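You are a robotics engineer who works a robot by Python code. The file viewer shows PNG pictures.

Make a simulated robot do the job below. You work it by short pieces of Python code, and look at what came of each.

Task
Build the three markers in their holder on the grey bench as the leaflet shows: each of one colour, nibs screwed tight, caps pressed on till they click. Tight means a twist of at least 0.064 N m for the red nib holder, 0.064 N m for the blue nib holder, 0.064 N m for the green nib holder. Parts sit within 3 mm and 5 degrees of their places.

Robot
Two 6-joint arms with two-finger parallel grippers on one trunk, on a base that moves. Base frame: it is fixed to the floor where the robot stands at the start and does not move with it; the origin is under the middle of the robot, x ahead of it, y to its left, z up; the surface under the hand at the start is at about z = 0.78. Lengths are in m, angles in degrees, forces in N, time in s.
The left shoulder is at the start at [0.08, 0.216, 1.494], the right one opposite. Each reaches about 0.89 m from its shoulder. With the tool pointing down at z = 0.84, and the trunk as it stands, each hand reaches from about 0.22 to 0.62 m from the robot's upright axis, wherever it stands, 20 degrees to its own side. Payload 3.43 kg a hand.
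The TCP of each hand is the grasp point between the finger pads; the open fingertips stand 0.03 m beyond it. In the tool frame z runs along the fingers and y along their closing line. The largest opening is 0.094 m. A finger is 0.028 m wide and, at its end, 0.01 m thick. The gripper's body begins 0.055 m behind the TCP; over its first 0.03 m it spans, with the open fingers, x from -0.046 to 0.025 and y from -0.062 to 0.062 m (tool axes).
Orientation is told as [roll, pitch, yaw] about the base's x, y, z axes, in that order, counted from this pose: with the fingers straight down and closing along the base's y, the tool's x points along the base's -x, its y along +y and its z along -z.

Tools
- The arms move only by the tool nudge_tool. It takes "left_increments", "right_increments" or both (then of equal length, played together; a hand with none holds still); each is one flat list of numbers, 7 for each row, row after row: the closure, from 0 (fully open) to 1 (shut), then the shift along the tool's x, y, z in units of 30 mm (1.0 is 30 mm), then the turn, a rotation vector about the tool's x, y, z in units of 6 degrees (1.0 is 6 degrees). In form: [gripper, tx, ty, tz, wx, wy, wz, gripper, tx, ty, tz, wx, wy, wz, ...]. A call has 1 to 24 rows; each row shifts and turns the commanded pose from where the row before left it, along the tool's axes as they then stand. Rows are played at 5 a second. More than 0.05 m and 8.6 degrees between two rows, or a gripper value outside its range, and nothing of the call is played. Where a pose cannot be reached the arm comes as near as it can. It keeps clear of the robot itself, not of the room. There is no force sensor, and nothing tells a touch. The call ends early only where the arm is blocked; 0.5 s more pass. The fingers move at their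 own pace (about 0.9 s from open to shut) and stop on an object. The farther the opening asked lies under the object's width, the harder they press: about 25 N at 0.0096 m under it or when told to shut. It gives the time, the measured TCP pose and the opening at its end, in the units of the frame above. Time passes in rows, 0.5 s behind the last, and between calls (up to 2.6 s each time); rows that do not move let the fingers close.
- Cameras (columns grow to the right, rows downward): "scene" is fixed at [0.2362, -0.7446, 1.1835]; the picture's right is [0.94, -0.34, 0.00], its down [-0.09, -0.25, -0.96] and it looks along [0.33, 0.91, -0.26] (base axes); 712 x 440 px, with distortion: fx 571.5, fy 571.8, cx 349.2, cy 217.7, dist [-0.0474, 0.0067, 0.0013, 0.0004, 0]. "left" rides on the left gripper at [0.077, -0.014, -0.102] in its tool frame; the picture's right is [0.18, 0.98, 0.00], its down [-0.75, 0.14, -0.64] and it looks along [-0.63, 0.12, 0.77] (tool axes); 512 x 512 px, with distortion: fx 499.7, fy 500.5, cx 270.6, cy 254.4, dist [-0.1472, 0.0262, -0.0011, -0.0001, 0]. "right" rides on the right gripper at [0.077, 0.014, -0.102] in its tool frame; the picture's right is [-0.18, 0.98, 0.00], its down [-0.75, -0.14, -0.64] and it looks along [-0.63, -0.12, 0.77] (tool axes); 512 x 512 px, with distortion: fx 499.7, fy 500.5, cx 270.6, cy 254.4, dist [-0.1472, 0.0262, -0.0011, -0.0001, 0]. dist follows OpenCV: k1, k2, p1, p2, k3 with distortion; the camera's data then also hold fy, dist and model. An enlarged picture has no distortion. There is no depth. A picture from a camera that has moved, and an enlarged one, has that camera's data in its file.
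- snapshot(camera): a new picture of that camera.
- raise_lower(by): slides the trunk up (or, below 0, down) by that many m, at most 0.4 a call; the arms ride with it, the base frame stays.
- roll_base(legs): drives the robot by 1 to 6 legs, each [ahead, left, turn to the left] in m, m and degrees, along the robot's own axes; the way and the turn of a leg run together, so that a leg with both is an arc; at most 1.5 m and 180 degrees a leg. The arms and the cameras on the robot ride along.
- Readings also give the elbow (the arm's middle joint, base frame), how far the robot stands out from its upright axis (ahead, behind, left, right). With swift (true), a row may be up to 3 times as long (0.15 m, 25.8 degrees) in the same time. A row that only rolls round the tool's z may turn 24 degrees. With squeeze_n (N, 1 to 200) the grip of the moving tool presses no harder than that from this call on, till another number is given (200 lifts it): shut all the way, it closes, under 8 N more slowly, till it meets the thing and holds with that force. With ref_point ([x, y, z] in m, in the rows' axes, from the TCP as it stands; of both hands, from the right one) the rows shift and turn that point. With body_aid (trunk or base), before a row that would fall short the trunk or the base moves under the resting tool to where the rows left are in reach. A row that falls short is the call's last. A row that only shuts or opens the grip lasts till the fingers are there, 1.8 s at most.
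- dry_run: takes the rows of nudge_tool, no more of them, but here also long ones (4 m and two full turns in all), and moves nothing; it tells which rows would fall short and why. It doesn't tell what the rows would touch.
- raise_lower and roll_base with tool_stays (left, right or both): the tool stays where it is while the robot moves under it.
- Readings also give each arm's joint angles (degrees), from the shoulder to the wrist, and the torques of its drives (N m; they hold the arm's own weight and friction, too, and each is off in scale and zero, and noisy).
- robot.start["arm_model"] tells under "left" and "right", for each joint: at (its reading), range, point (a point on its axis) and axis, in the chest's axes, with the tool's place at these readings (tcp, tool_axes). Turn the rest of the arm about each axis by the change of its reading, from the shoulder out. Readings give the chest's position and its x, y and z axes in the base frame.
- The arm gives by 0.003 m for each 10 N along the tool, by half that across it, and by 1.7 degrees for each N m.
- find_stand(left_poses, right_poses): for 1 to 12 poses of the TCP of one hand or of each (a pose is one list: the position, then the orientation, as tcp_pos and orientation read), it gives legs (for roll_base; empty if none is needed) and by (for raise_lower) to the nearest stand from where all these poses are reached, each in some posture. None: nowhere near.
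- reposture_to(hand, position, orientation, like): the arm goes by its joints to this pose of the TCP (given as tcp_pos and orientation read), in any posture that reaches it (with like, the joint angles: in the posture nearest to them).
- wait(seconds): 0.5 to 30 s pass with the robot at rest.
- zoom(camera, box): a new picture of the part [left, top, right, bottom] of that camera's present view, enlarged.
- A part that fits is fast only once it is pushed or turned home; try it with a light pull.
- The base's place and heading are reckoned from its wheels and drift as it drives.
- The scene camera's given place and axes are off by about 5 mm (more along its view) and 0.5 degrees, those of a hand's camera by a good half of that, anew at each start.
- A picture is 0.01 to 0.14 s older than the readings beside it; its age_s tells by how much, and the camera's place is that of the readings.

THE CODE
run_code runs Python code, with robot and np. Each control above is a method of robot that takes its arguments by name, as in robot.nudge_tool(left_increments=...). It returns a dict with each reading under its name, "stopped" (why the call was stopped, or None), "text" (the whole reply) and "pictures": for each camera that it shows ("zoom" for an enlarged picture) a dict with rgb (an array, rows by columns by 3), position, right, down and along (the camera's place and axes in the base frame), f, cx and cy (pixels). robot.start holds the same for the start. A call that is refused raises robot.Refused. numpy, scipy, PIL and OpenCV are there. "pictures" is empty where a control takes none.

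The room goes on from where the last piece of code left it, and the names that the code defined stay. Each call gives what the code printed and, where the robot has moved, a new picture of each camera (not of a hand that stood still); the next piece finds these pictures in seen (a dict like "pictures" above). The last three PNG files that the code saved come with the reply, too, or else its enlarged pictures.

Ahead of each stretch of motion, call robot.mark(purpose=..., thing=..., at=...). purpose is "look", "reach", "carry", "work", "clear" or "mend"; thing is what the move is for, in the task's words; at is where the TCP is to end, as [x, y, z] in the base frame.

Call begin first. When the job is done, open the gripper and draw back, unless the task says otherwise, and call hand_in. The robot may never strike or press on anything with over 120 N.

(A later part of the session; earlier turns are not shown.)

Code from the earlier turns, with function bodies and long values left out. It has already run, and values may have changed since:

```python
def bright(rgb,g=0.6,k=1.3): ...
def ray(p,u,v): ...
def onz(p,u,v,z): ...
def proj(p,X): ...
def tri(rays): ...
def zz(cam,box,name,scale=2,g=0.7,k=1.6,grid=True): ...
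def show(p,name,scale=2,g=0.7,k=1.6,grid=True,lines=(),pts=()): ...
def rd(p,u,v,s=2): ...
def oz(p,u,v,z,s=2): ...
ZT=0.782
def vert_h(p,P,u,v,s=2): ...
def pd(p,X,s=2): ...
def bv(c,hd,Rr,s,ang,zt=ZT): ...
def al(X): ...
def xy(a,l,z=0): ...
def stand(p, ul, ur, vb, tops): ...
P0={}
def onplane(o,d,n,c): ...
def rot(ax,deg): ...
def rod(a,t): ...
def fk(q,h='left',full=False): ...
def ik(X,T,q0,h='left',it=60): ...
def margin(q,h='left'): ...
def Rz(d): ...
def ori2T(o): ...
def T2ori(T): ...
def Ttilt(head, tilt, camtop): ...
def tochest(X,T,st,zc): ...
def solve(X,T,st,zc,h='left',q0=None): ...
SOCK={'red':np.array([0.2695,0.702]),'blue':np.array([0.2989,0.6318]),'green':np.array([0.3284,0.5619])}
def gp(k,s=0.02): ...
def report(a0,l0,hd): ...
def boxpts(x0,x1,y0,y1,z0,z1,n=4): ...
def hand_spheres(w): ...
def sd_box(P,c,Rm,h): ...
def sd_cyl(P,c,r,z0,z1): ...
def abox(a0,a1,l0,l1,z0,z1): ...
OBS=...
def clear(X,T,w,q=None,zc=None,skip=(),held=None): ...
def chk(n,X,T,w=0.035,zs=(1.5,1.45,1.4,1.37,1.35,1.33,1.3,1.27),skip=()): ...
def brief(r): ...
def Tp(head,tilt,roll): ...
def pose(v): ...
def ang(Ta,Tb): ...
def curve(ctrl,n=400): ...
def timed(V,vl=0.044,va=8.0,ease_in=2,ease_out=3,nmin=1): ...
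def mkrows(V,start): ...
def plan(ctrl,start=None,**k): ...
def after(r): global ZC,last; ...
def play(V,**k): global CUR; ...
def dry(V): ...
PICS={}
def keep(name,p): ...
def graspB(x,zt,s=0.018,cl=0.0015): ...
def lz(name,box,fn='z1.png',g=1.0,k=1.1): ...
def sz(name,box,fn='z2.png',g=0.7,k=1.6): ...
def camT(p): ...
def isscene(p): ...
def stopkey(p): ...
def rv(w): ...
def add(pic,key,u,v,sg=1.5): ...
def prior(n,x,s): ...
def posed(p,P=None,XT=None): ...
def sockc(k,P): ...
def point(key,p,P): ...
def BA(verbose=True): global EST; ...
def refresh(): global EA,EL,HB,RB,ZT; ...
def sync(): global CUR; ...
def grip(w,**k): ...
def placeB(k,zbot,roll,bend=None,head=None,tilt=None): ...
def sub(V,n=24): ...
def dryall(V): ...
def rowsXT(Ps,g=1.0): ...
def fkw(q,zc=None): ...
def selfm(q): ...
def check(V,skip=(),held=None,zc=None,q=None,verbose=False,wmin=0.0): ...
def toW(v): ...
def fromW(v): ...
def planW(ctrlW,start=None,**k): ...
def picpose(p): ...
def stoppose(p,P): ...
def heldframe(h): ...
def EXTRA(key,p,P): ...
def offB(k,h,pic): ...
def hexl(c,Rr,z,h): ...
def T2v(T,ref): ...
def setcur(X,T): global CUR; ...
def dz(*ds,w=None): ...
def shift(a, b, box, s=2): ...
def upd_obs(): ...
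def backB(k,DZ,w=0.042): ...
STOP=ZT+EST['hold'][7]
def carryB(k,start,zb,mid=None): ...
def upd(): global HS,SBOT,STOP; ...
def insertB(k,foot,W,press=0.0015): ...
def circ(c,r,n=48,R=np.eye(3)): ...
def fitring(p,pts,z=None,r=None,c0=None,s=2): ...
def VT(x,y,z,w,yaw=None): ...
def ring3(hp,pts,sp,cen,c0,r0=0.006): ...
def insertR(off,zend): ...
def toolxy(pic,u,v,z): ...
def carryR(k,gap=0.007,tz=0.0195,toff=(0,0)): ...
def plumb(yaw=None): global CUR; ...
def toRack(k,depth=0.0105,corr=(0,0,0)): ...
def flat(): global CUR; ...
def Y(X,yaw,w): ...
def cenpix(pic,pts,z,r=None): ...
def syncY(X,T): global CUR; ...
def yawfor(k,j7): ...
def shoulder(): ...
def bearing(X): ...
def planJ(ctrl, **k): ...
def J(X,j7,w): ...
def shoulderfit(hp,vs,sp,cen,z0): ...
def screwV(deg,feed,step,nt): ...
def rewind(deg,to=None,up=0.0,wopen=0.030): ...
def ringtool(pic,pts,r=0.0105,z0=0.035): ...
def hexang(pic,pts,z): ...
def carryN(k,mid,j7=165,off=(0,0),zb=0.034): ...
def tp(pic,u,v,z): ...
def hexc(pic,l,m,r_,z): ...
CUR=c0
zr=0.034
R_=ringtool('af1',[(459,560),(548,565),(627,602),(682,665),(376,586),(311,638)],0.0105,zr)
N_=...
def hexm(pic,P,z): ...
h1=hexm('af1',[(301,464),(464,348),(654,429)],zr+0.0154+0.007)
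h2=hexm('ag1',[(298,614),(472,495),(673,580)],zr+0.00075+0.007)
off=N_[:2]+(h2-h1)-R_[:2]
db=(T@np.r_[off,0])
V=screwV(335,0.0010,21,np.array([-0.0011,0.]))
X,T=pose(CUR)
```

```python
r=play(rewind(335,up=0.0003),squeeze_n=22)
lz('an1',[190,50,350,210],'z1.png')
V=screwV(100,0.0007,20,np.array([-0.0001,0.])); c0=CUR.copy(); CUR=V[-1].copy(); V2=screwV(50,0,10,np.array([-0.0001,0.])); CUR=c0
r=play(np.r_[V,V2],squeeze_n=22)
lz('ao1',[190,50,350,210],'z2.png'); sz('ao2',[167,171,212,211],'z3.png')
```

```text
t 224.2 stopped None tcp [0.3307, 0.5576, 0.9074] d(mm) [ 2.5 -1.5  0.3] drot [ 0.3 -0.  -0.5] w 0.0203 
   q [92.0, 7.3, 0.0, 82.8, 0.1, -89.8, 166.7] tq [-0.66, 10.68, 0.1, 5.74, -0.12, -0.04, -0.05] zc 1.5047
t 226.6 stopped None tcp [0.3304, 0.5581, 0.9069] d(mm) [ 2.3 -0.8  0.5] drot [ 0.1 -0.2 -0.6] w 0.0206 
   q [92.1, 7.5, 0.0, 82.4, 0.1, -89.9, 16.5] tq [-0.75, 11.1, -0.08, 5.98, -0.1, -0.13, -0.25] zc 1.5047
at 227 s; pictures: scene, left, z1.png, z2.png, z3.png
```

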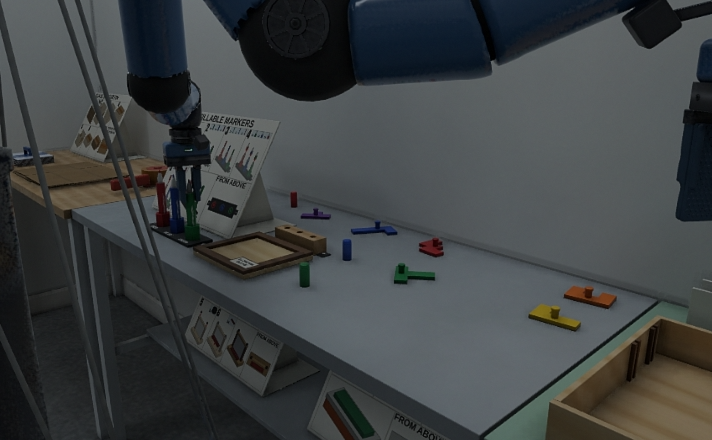

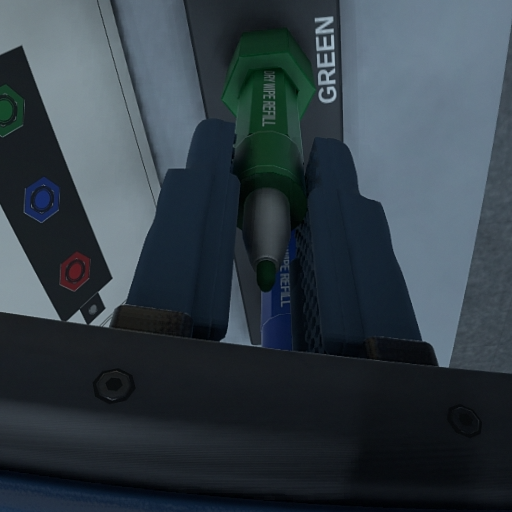

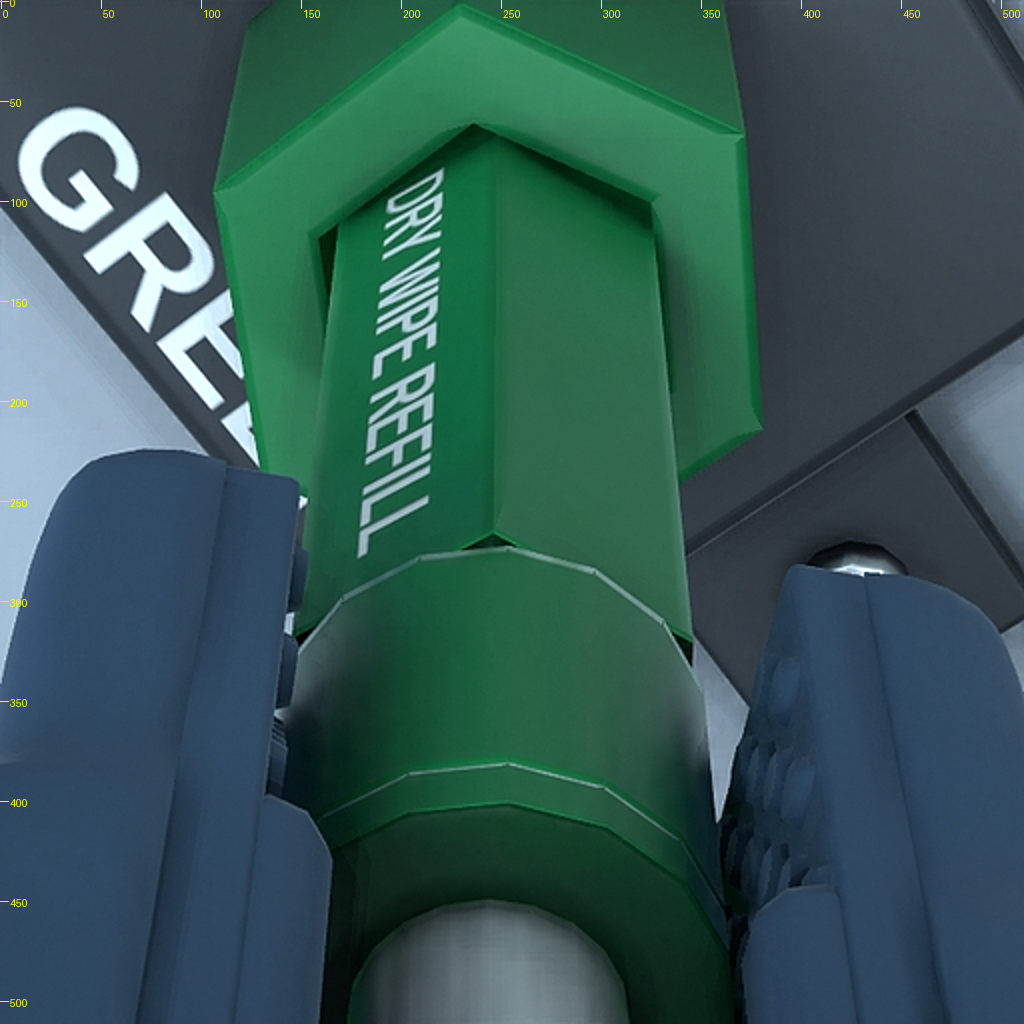

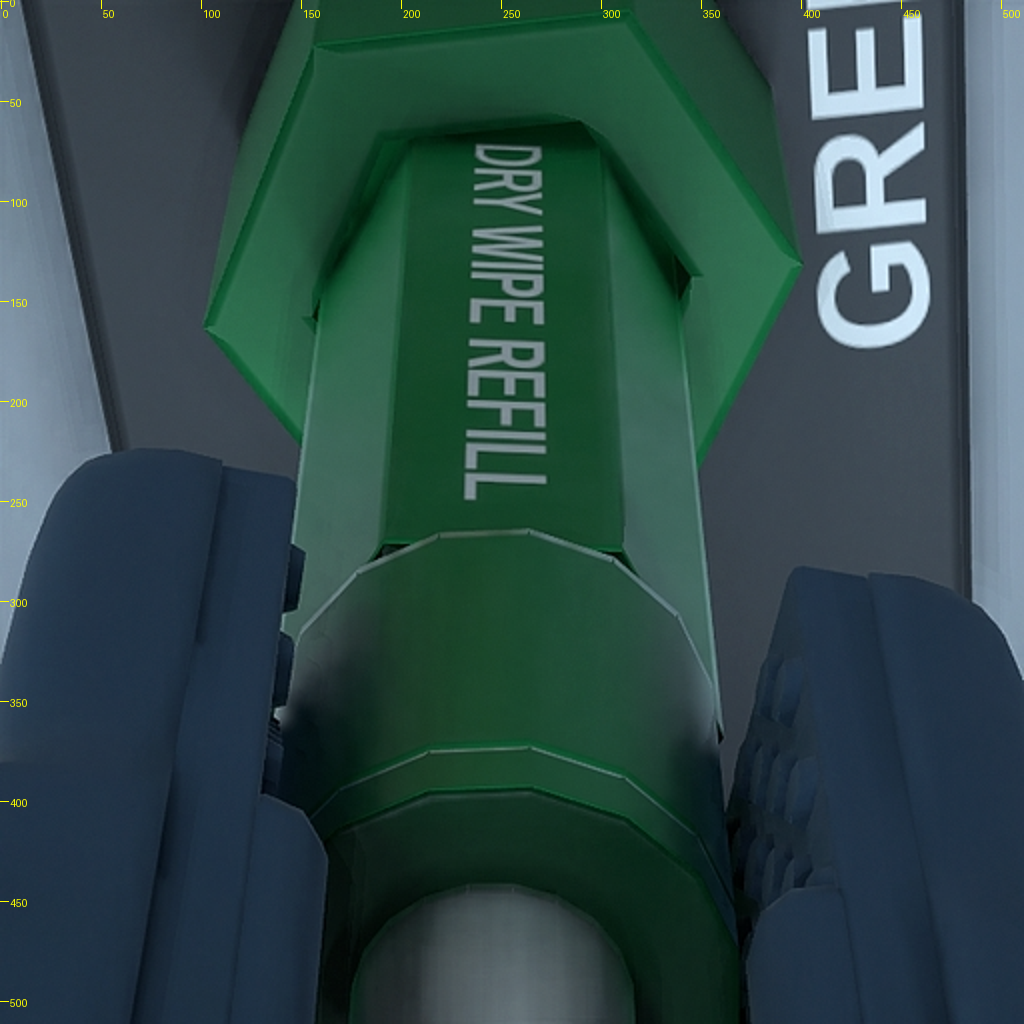

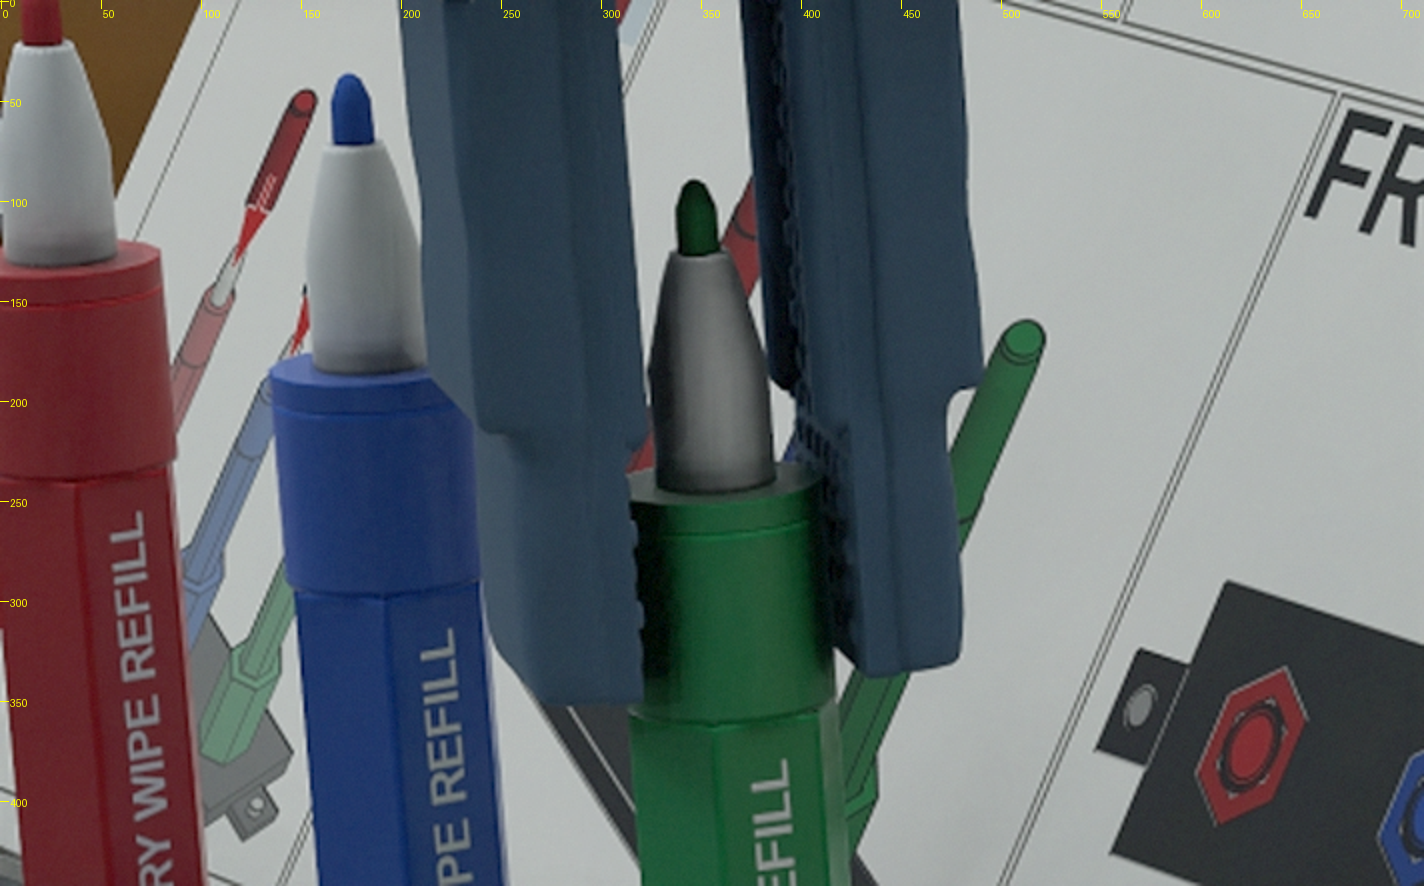

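```python
print('bar',hexang('ao1',[(383,544),(624,551)],0.8727),'sock',hexang('ao1',[(204,328),(315,47),(628,17),(802,263)],STOP))
robot.mark(purpose='clear',thing='green nib holder',at=[0.3303,0.5571,0.97])
V=screwV(-9,0.0,6,np.array([0,0.])); v=V[-1].copy(); v[6]=0.036
r=play(np.r_[V,[v]],squeeze_n=22)
lz('ap1',[190,50,350,210],'z1.png'); sz('ap2',[120,130,240,245],'z2.png')
OBS['mgreen']=('c',OBS['mgreen'][1],0.011,0.77,0.928)
H=np.r_[P0['capG'][:2],ZT+0.066]
j0=CUR[3]-bearing(CUR); print(j0)
c=[J(CUR[:3]+[0,0,0.085],j0,0.036),J([0.45,0.44,0.975],j0,0.036),J(H+[0.012,0.02,0.06],j0,0.036),J(H,j0,0.036)]
V=planJ(c,vl=0.044,va=8.4,ease_in=2,ease_out=3); check(V,verbose=True); dryall(V)
check(np.array([Y(np.r_[H[:2],ZT+0.042],V[-1][3],0.036)]))
```

```text
bar (array([15.2]), array([11.1])) sock (array([22.8, 22.3, 24. ]), array([18.5, 18.2, 18.1]))
t 227.6 stopped None tcp [0.3305, 0.5572, 0.9054] d(mm) [ 2.4 -1.7 -1. ] drot [ 0.  -0.1 -0.7] w 0.0365 
   q [92.0, 7.5, 0.0, 82.3, 0.1, -89.9, 25.5] tq [-0.21, 10.77, -0.26, 6.16, -0.04, -0.15, -0.12] zc 1.5042
25.84158281518033
[  0.329   0.558   0.921 105.95    0.      0.      0.036] [ 92.   7.   0.  85.  -0. -92.  26.] mgreen 0.006
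[  0.333   0.554   0.948 105.159   0.      0.      0.036] [ 92.   7.   0.  91.  -0. -97.  26.] mgreen 0.006
[  0.354   0.533   0.978 101.498   0.      0.      0.036] [  88.    5.    0.   99.   -0. -103.   26.] mgreen 0.02
[ 0.384  0.504  0.984 95.762  0.     0.     0.036] [  82.    2.    0.  103.   -0. -105.   26.] mgreen 0.046
[ 0.413  0.473  0.979 89.517  0.     0.     0.036] [  76.   -1.    0.  105.   -0. -104.   26.] leaflet 0.078
[ 0.437  0.438  0.971 83.08   0.     0.     0.036] [  70.   -4.    0.  107.   -0. -103.   26.] leaflet 0.099
[ 0.457  0.401  0.961 76.355  0.     0.     0.036] [  63.   -7.    0.  108.   -0. -101.   26.] frame 0.128
[ 0.473  0.363  0.95  69.23   0.     0.     0.036] [ 56. -10.   0. 109.  -0. -99.  26.] frame 0.117
[ 0.485  0.325  0.937 61.619  0.     0.     0.036] [ 48. -12.   0. 109.  -0. -97.  26.] frame 0.104
[ 0.496  0.286  0.921 53.656  0.     0.     0.036] [ 40. -14.   0. 107.  -0. -93.  26.] capG 0.073
[ 0.503  0.251  0.898 45.948  0.     0.     0.036] [ 32. -15.   0. 104.  -0. -89.  26.] capG 0.042
[ 0.505  0.228  0.875 41.065  0.     0.     0.036] [ 27. -15.   0. 100.  -0. -85.  26.] capG 0.019
[ 0.503  0.217  0.857 38.718  0.     0.     0.036] [ 25. -15.   0.  97.  -0. -82.  26.] capG 0.006
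[ 0.501  0.214  0.847 37.923  0.     0.     0.036] [ 24. -15.   0.  95.  -0. -80.  26.] capG 0.007
rows 14 ikerr 0.0000 margins [ 15.  51.  38. 164.  10. 146.] self 0.4 dq 8 qend [ 24. -15.   0.  95.  -0. -80.  26.] [('mgreen', 0.006), ('capG', 0.006), ('table', 0.036), ('mblue', 0.048)]
   DRY: every row is in reach
rows 1 ikerr 0.0000 margins [ 83.  52.  58. 164.  40. 146.] self 8.9 dq 68 qend [ 24. -14.   0.  89.  -0. -75.  26.] [('capG', 0.007), ('table', 0.012), ('frame', 0.06), ('greenmag', 0.117)]
at 228 s; pictures: scene, left, z1.png, z2.png
```

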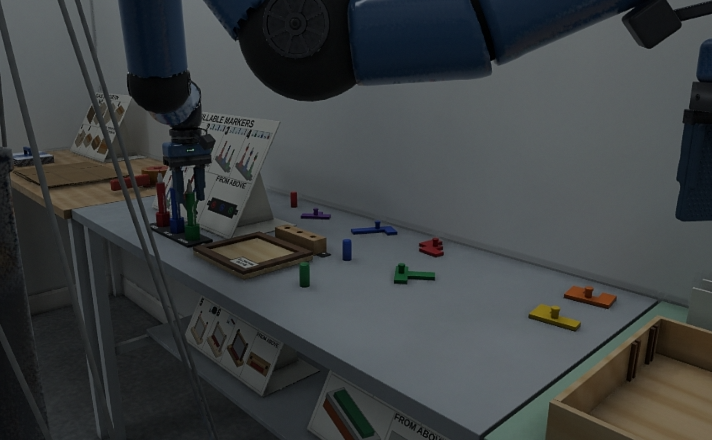

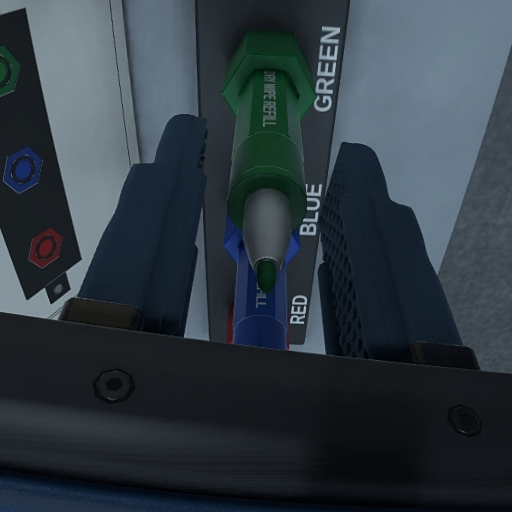

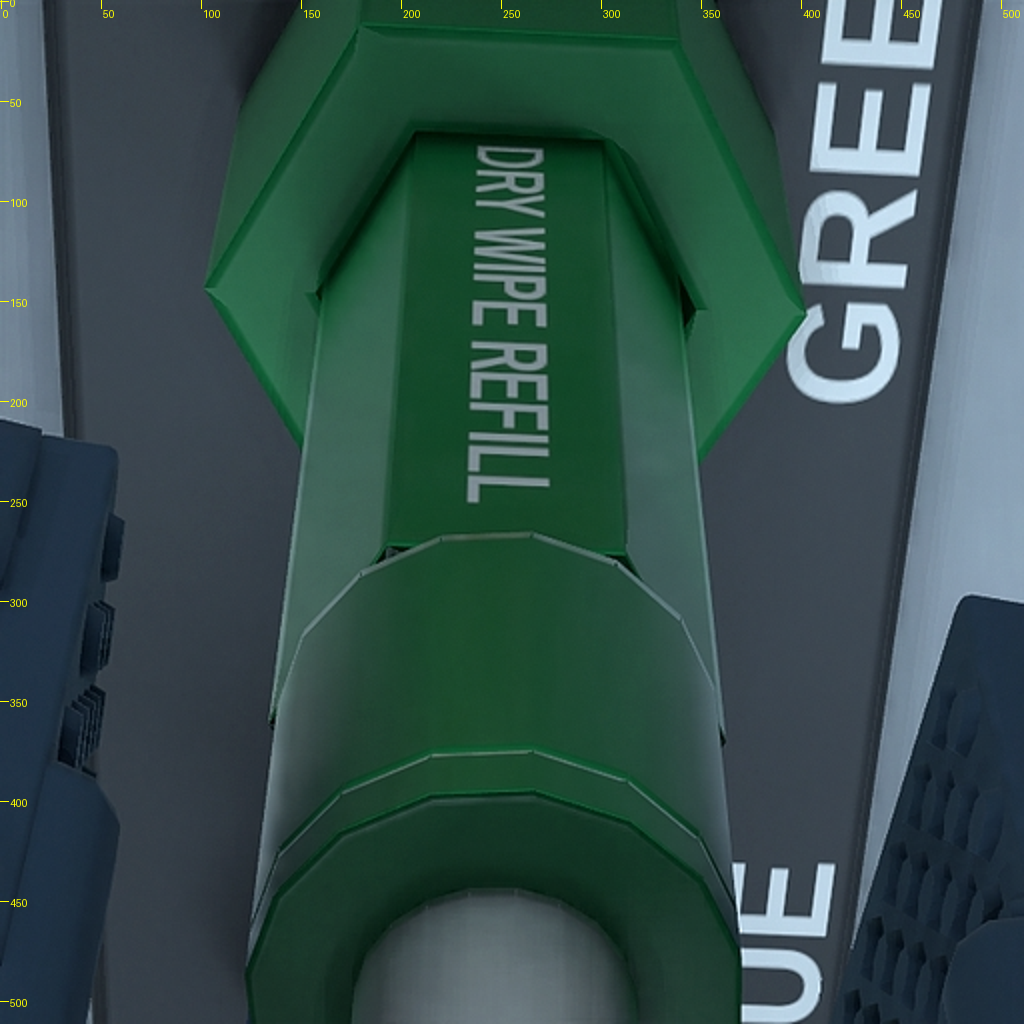

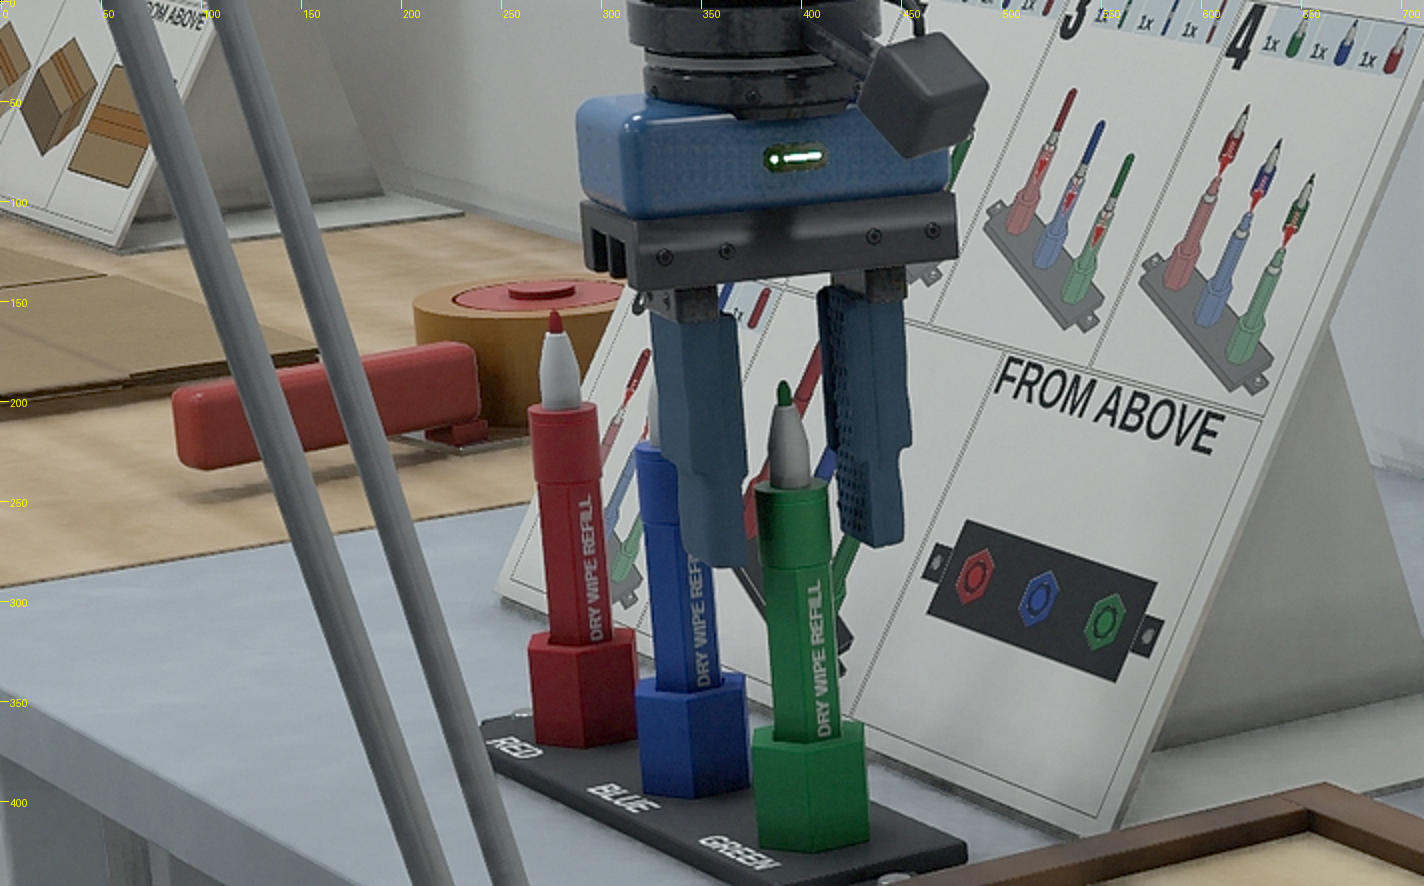

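```python
c=[J(CUR[:3]+[0,0,0.085],j0,0.036),J([0.48,0.45,0.975],j0-4,0.042),J(H+[0.018,0.012,0.065],j0-10,0.044),J(H,j0-12,0.044)]
V=planJ(c,vl=0.044,va=8.4,ease_in=2,ease_out=3); check(V); dryall(V)
robot.mark(purpose='reach',thing='green cap',at=[float(a) for a in np.r_[H[:2],ZT+0.042]])
r=play(V,squeeze_n=25)
lz('aq1',[180,50,360,230],'z1.png')
```

```text
rows 15 ikerr 0.0000 margins [ 15.  51.  40. 164.  10. 146.] self 2.1 dq 7 qend [ 24. -15.   0.  95.  -0. -80.  14.] [('mgreen', 0.005), ('capG', 0.011), ('table', 0.036), ('mblue', 0.048)]
   DRY: every row is in reach
t 231.2 stopped None tcp [0.5006, 0.2106, 0.8468] d(mm) [-0.6 -3.  -0.4] drot [ 0.2 -0.1 -0.5] w 0.0442 
   q [23.5, -15.7, 0.0, 95.2, -0.1, -79.2, 14.2] tq [0.01, 2.72, 0.4, 5.93, -0.02, -0.12, -0.12] zc 1.5042
at 231 s; pictures: scene, left, z1.png
```

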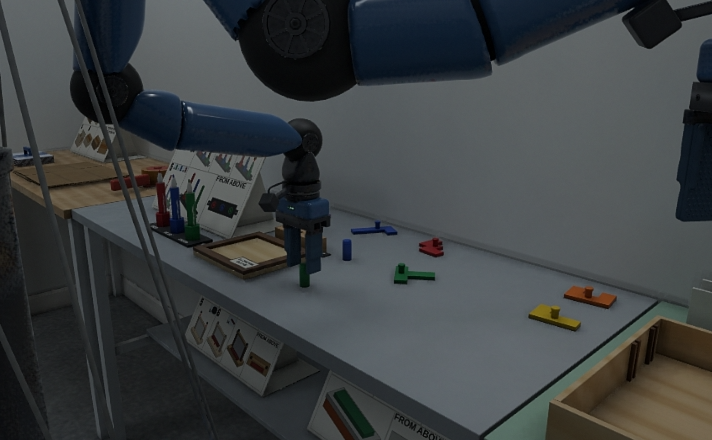

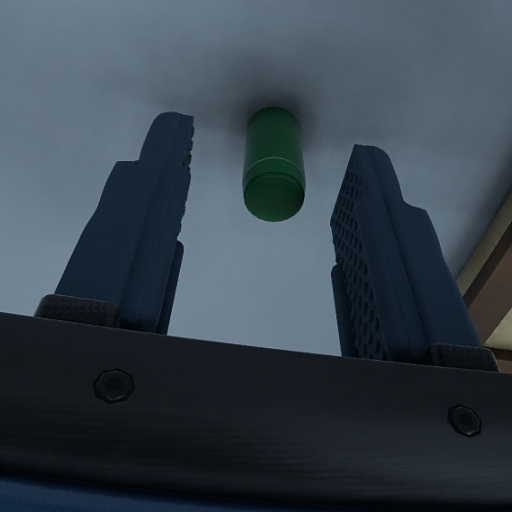

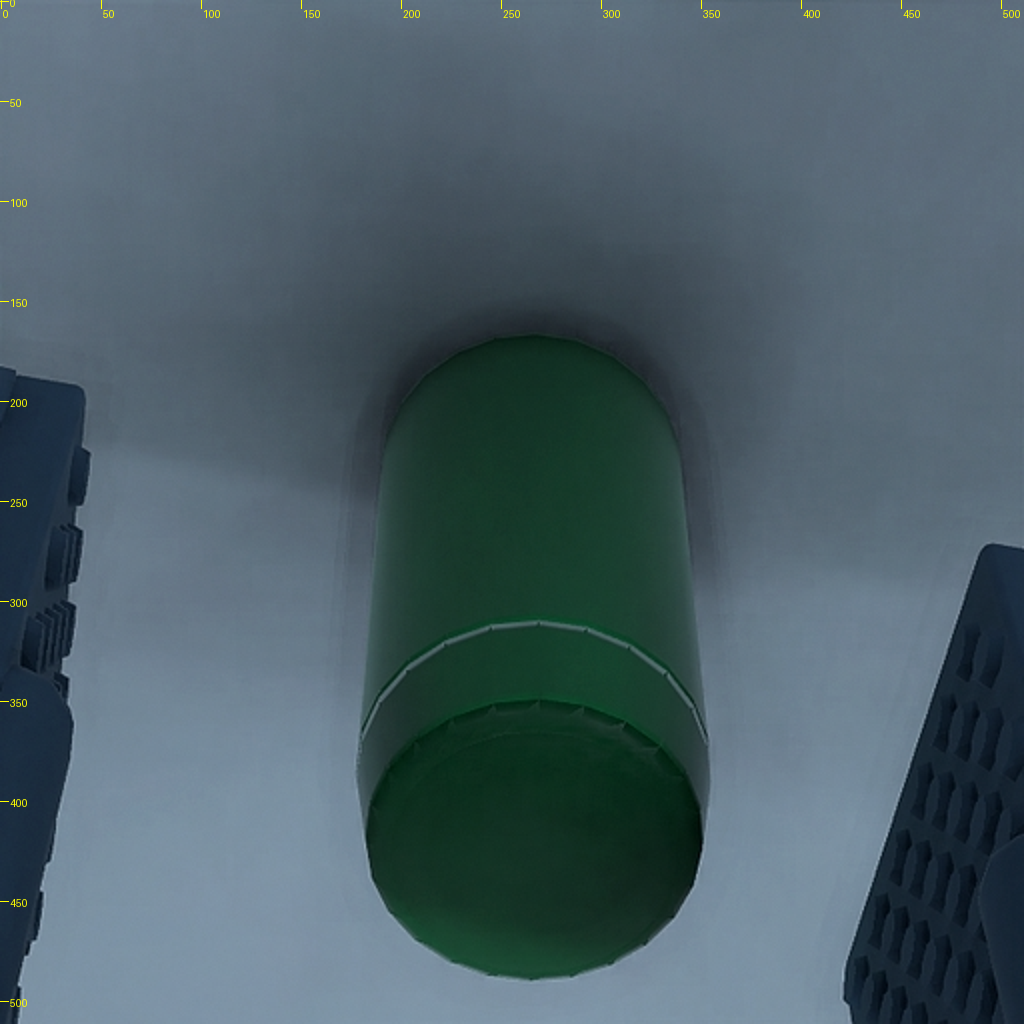

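```python
bot=[(535,334),(496,338),(458,353),(424,378),(399,412),(385,455),(575,338),(613,355),(646,382),(669,418),(681,460)]
ln=[(539,623),(491,627),(445,643),(407,668),(379,700),(586,629),(630,646),(666,672),(692,704)]
dm=[(538,700),(494,705),(453,719),(416,742),(386,772),(369,808),(366,843),(371,878),(389,911),(416,940),(449,962),(488,976),(531,980),(572,977),(612,964),(646,944),(674,916),(694,884),(703,847)]
cenpix('aq1',bot,ZT)
b=ringtool('aq1',bot,0.0094,0.0657)
for z in (0.034,0.036,0.038): print(z); cenpix('aq1',ln,ZT+z)
for z in (0.041,0.043,0.045): print(z); cenpix('aq1',dm,ZT+z)
X,T=pose(CUR); print(CUR, T@[b[0],b[1],0])
```

```text
aq1 [0.5033 0.2153 0.0095] res 0.07 mm
  free [-0.0036  0.0029  0.0643] with z fixed [-0.0042  0.003 ]
0.034
   aq1 [0.5045 0.216  0.0098] res 0.02 mm
0.036
   aq1 [0.5035 0.2153 0.0096] res 0.02 mm
0.038
   aq1 [0.5025 0.2145 0.0095] res 0.02 mm
0.041
   aq1 [0.5042 0.2157 0.0088] res 0.10 mm
0.043
   aq1 [0.5031 0.2149 0.0087] res 0.09 mm
0.045
   aq1 [0.502  0.2141 0.0085] res 0.09 mm
[ 0.5012  0.2136  0.8472 25.9234  0.      0.      0.044 ] [0.0024 0.0045 0.    ]
at 231 s; pictures: none, as the robot has not moved
```

```python
G=np.array([0.5012+0.0025,0.2136+0.0040,ZT+0.0405])
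V=plan([Y(G,CUR[3],0.032)],vl=0.02,ease_in=1,ease_out=1); v=V[-1].copy(); v[6]=0
r=play(np.r_[V,[v]],squeeze_n=25)
lz('ar1',[180,70,360,250],'z1.png')
```

```text
t 233.3 stopped None tcp [0.5022, 0.2146, 0.8199] d(mm) [-1.5 -3.  -1.8] drot [ 0.2 -0.1 -0.5] w 0.0182 
   q [24.3, -13.7, 0.0, 88.8, -0.1, -74.8, 13.4] tq [-0.35, 3.11, 0.3, 5.49, -0.12, -0.12, -0.1] zc 1.5042
at 233 s; pictures: scene, left, z1.png
```

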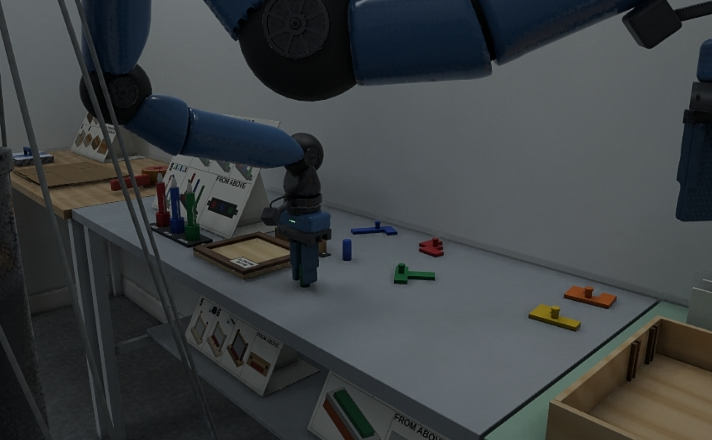

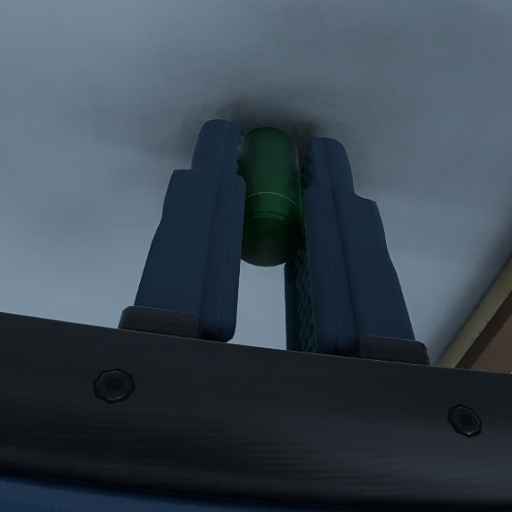

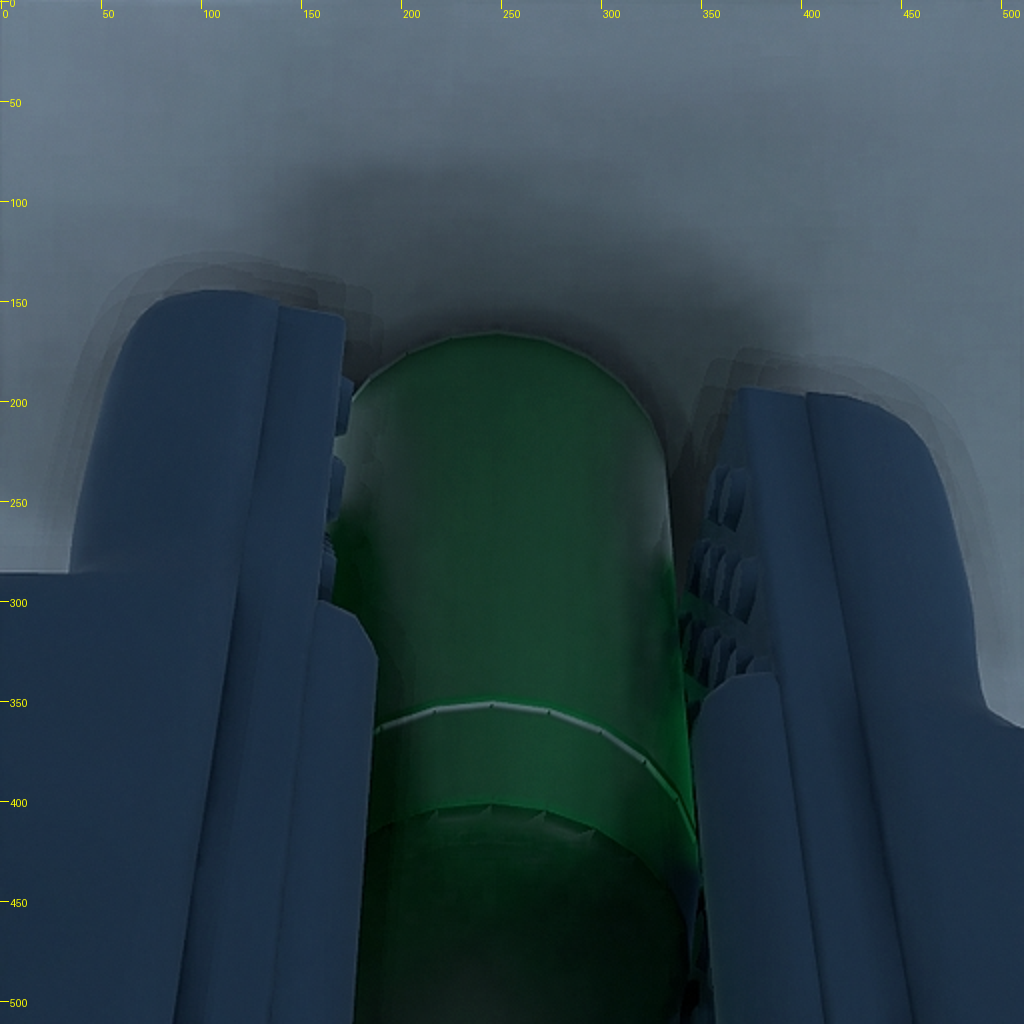

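```python
b=ringtool('ar1',[(497,331),(451,336),(407,352),(370,378),(543,337),(586,354),(622,382),(649,419),(665,461)],0.0095,0.039)
a=ringtool('ar1',[(492,705),(435,711),(381,728),(549,712),(601,731),(645,762),(678,800)],0.0095,0.039-0.0365)
cenpix('ap1',[(533,789),(629,818),(700,876),(743,952),(431,795),(339,831),(275,895),(247,973)],0.8947)
OBS.pop('capG',None)
heldC=(np.array([[0,0,0.030],[0,0,0.02],[0,0,0.01]]),0.0095)
def carryC(E,mid,j7):
    j0=CUR[3]-bearing(CUR); n=len(mid); E=np.array(E)
    c=[J(CUR[:3]+[0,0,0.06],j0,0)]+[J(m,j0+(j7-j0)*(i+1)/(n+1),0) for i,m in enumerate(mid)]+[J(E+[0,0,0.022],j7,0),J(E,j7,0)]
    return planJ(c,vl=0.044,va=8.4,ease_in=2,ease_out=3)
V=carryC([0.3282,0.5590,0.970],[[0.53,0.30,0.94],[0.44,0.47,0.99]],13)
check(V,held=heldC,wmin=0.019,verbose=True); dryall(V)
```

```text
free [ 0.     -0.0001  0.0399] with z fixed [ 0.0004 -0.0002]
  free [ 0.0002 -0.0002  0.0032] with z fixed [ 0.0007 -0.0003]
   ap1 [0.3305 0.5567 0.0106] res 0.06 mm
[ 0.504  0.218  0.836 26.053  0.     0.     0.   ] [ 25. -14.   0.  92.  -0. -78.  13.] table 0.015
[ 0.506  0.224  0.864 27.217  0.     0.     0.   ] [ 26. -15.   0.  98.  -0. -83.  13.] table 0.043
[ 0.513  0.246  0.9   31.422  0.     0.     0.   ] [ 31. -14.   0. 104.  -0. -90.  13.] table 0.079
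[ 0.52   0.28   0.924 37.542  0.     0.     0.   ] [ 37. -11.   0. 106.  -0. -94.  13.] frame 0.09
[ 0.513  0.319  0.942 44.788  0.     0.     0.   ] [ 44.  -9.   0. 107.  -0. -98.  13.] frame 0.1
[ 0.499  0.357  0.956 52.223  0.     0.     0.   ] [  51.   -7.    0.  108.   -0. -100.   13.] frame 0.114
[ 0.48   0.394  0.968 59.495  0.     0.     0.   ] [  59.   -5.    0.  108.   -0. -102.   13.] leaflet 0.125
[ 0.459  0.43   0.977 66.447  0.     0.     0.   ] [  66.   -3.    0.  107.   -0. -104.   13.] leaflet 0.11
[ 0.434  0.464  0.985 73.09   0.     0.     0.   ] [  72.   -1.    0.  106.   -0. -105.   13.] leaflet 0.09
[ 0.405  0.496  0.99  79.497  0.     0.     0.   ] [  79.    2.    0.  104.   -0. -106.   13.] mgreen 0.069
[ 0.372  0.524  0.991 85.726  0.     0.     0.   ] [  85.    4.    0.  101.   -0. -106.   13.] mgreen 0.038
[ 0.347  0.544  0.988 90.101  0.     0.     0.   ] [  89.    6.    0.   99.   -0. -105.   13.] mgreen 0.022
[ 0.332  0.556  0.979 92.629  0.     0.     0.   ] [  92.    7.    0.   96.   -0. -103.   13.] mgreen 0.012
[ 0.328  0.559  0.97  93.178  0.     0.     0.   ] [  92.    8.    0.   94.   -0. -101.   13.] mgreen 0.002
rows 14 ikerr 0.0000 margins [ 15.  51.  39. 164.   9. 159.] self 2.6 dq 7 qend [  92.    8.    0.   94.   -0. -101.   13.] [('mgreen', 0.002), ('table', 0.015), ('mblue', 0.045), ('frame', 0.071)]
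   DRY: every row is in reach
at 233 s; pictures: scene
```

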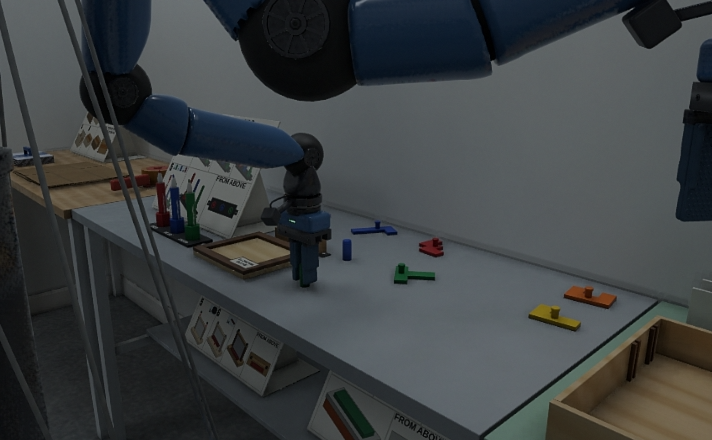

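```python
V=carryC([0.3281,0.5586,0.9705],[[0.535,0.30,0.94],[0.44,0.47,0.99]],13)
robot.mark(purpose='carry',thing='green cap',at=[0.3304,0.5568,0.936])
r=play(V,squeeze_n=25)
lz('as1',[190,40,350,200],'z1.png'); sz('as2',[165,160,210,200],'z2.png')
```

```text
t 236.5 stopped None tcp [0.3306, 0.5573, 0.9696] d(mm) [ 2.5 -1.3 -0.9] drot [-0.1 -0.1 -0.5] w 0.0182 
   q [92.1, 7.3, 0.0, 94.0, 0.1, -101.3, 12.8] tq [-0.91, 10.78, 0.32, 5.89, -0.1, -0.16, -0.09] zc 1.5042
at 236 s; pictures: scene, left, z1.png, z2.png
```

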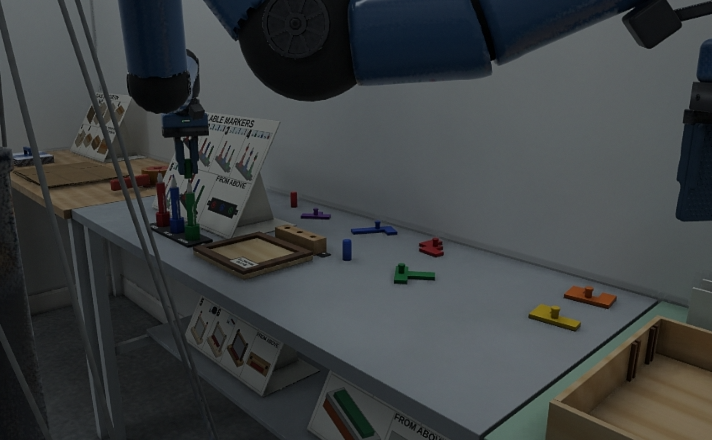

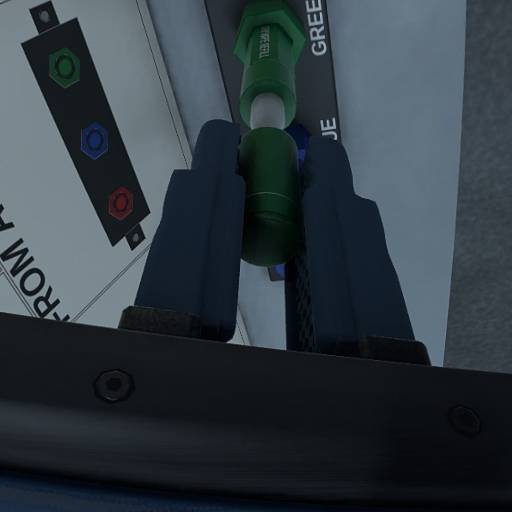

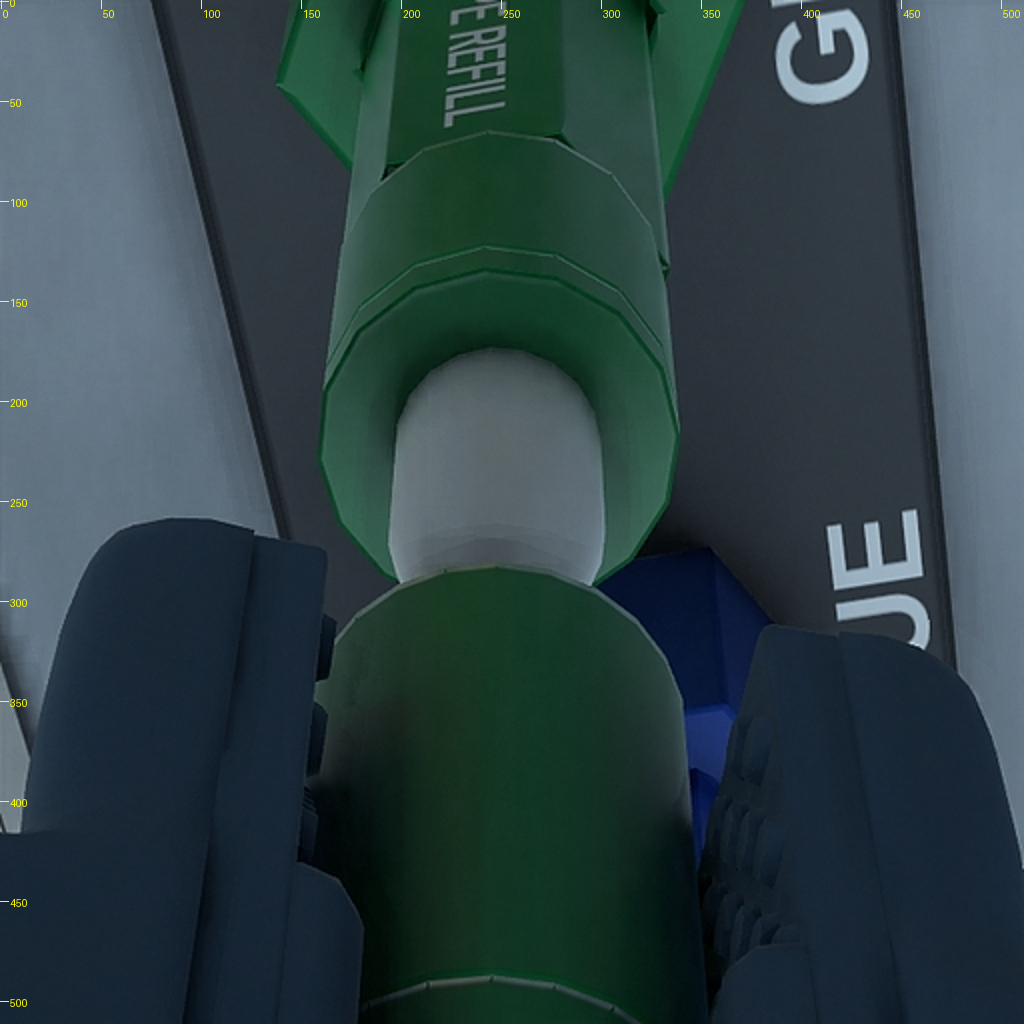

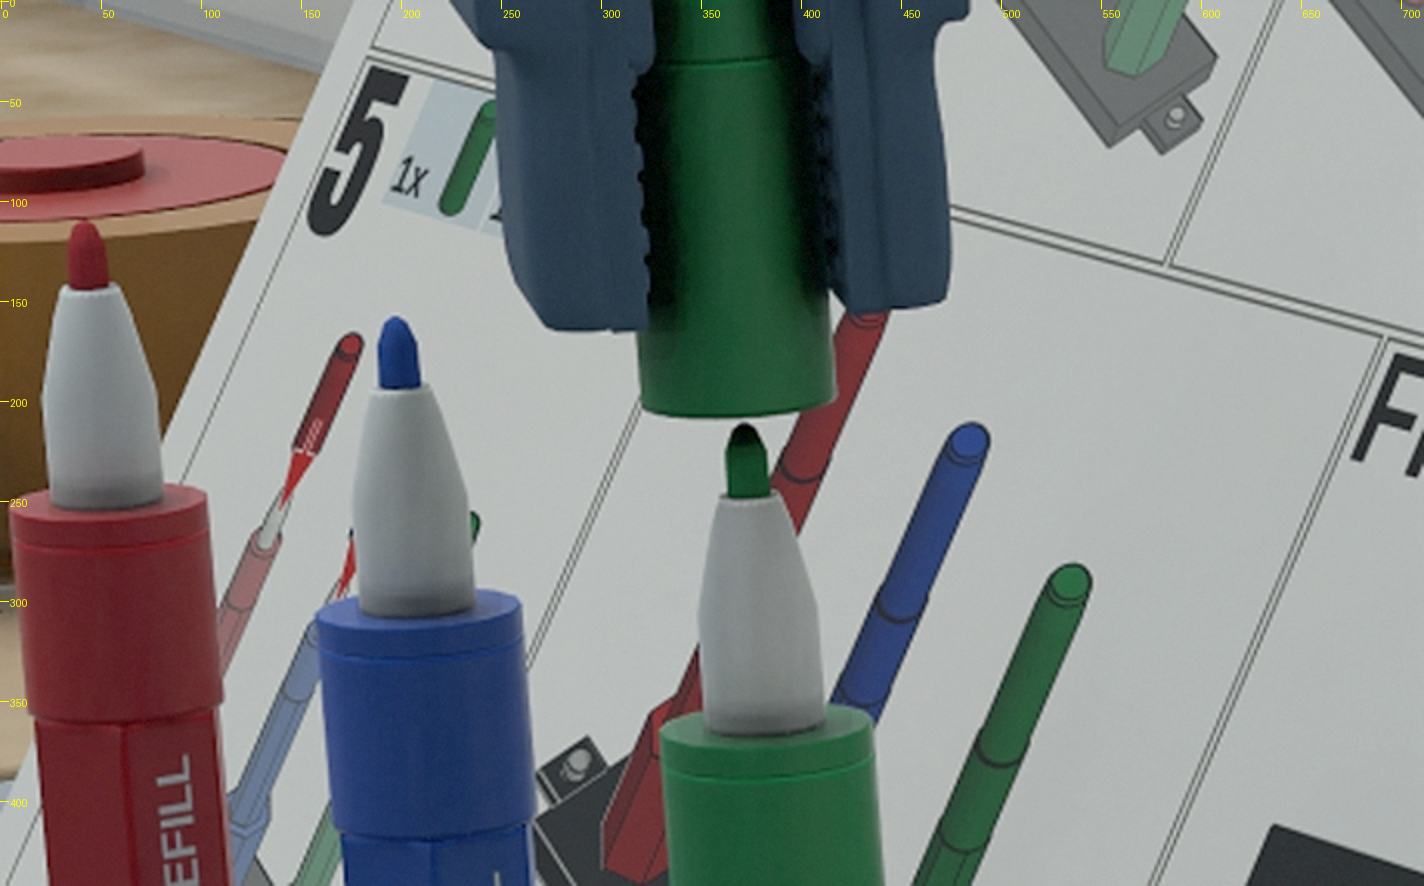

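```python
nb=[(487,269),(557,277),(617,311),(661,364),(681,431),(671,502),(634,562),(417,286),(359,327),(324,387),(319,457),(341,524)]
cr=[(497,566),(446,571),(397,588),(355,617),(549,573),(597,591),(637,622),(667,663),(684,710)]
nk=ring3('as1',nb,'as2',(766.5,726),np.r_[SOCK['green'],0.8947],0.0105)
rm=ring3('as1',cr,'as2',(738.5,401),np.r_[SOCK['green'],0.93],0.0095)
print('nib-cap',((nk-rm)*1e3).round(2))
R_=ringtool('as1',cr,0.0095,0.0395); N_=ringtool('as1',nb,0.0105,0.0395+rm[2]-nk[2])
off=N_[:2]-R_[:2]; X,T=pose(CUR); print('tool',off*1e3,'base',(T@np.r_[off,0])*1e3)
Sc=posed(PICS['as2']); print(pd(Sc,nk[:3]),pd(Sc,np.r_[rm[:2],nk[2]]))
```

```text
ring [0.3308 0.5565 0.896  0.0106] res 1.3 [0.7 0. ]
  ring [0.3306 0.5575 0.9296 0.0096] res 0.8 [2.1 0.2]
nib-cap [  0.19  -1.03 -33.53   0.92]
  free [ 0.0007 -0.0001  0.0383] with z fixed [ 0.0002 -0.    ]
  free [ 0.0012 -0.0001  0.0726] with z fixed [ 0.001 -0.   ]
tool [ 0.8142 -0.0295] base [ 0.0746 -0.8114  0.    ]
[[767.1845 726.041 ]] [[764.3638 724.0354]]
at 236 s; pictures: none, as the robot has not moved
```

```python
a=CUR[:3].copy(); d=np.array([0.0002,-0.0009,0])
V=np.array([Y(a+d+[0,0,-z],CUR[3],0) for z in (0.007,0.018,0.027,0.033,0.036)])
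r=play(V,squeeze_n=25)
lz('at1',[190,40,350,200],'z1.png'); sz('at2',[165,160,210,200],'z2.png')
```

```text
t 237.9 stopped None tcp [0.3304, 0.5566, 0.9377] d(mm) [ 2.1 -1.1  3.2] drot [ 0.2 -0.2 -0.6] w 0.0182 
   q [92.0, 7.0, 0.0, 88.4, 0.1, -95.3, 12.8] tq [-0.51, 8.42, 0.06, 3.52, -0.11, -0.08, -0.14] zc 1.5052
at 238 s; pictures: scene, left, z1.png, z2.png
```

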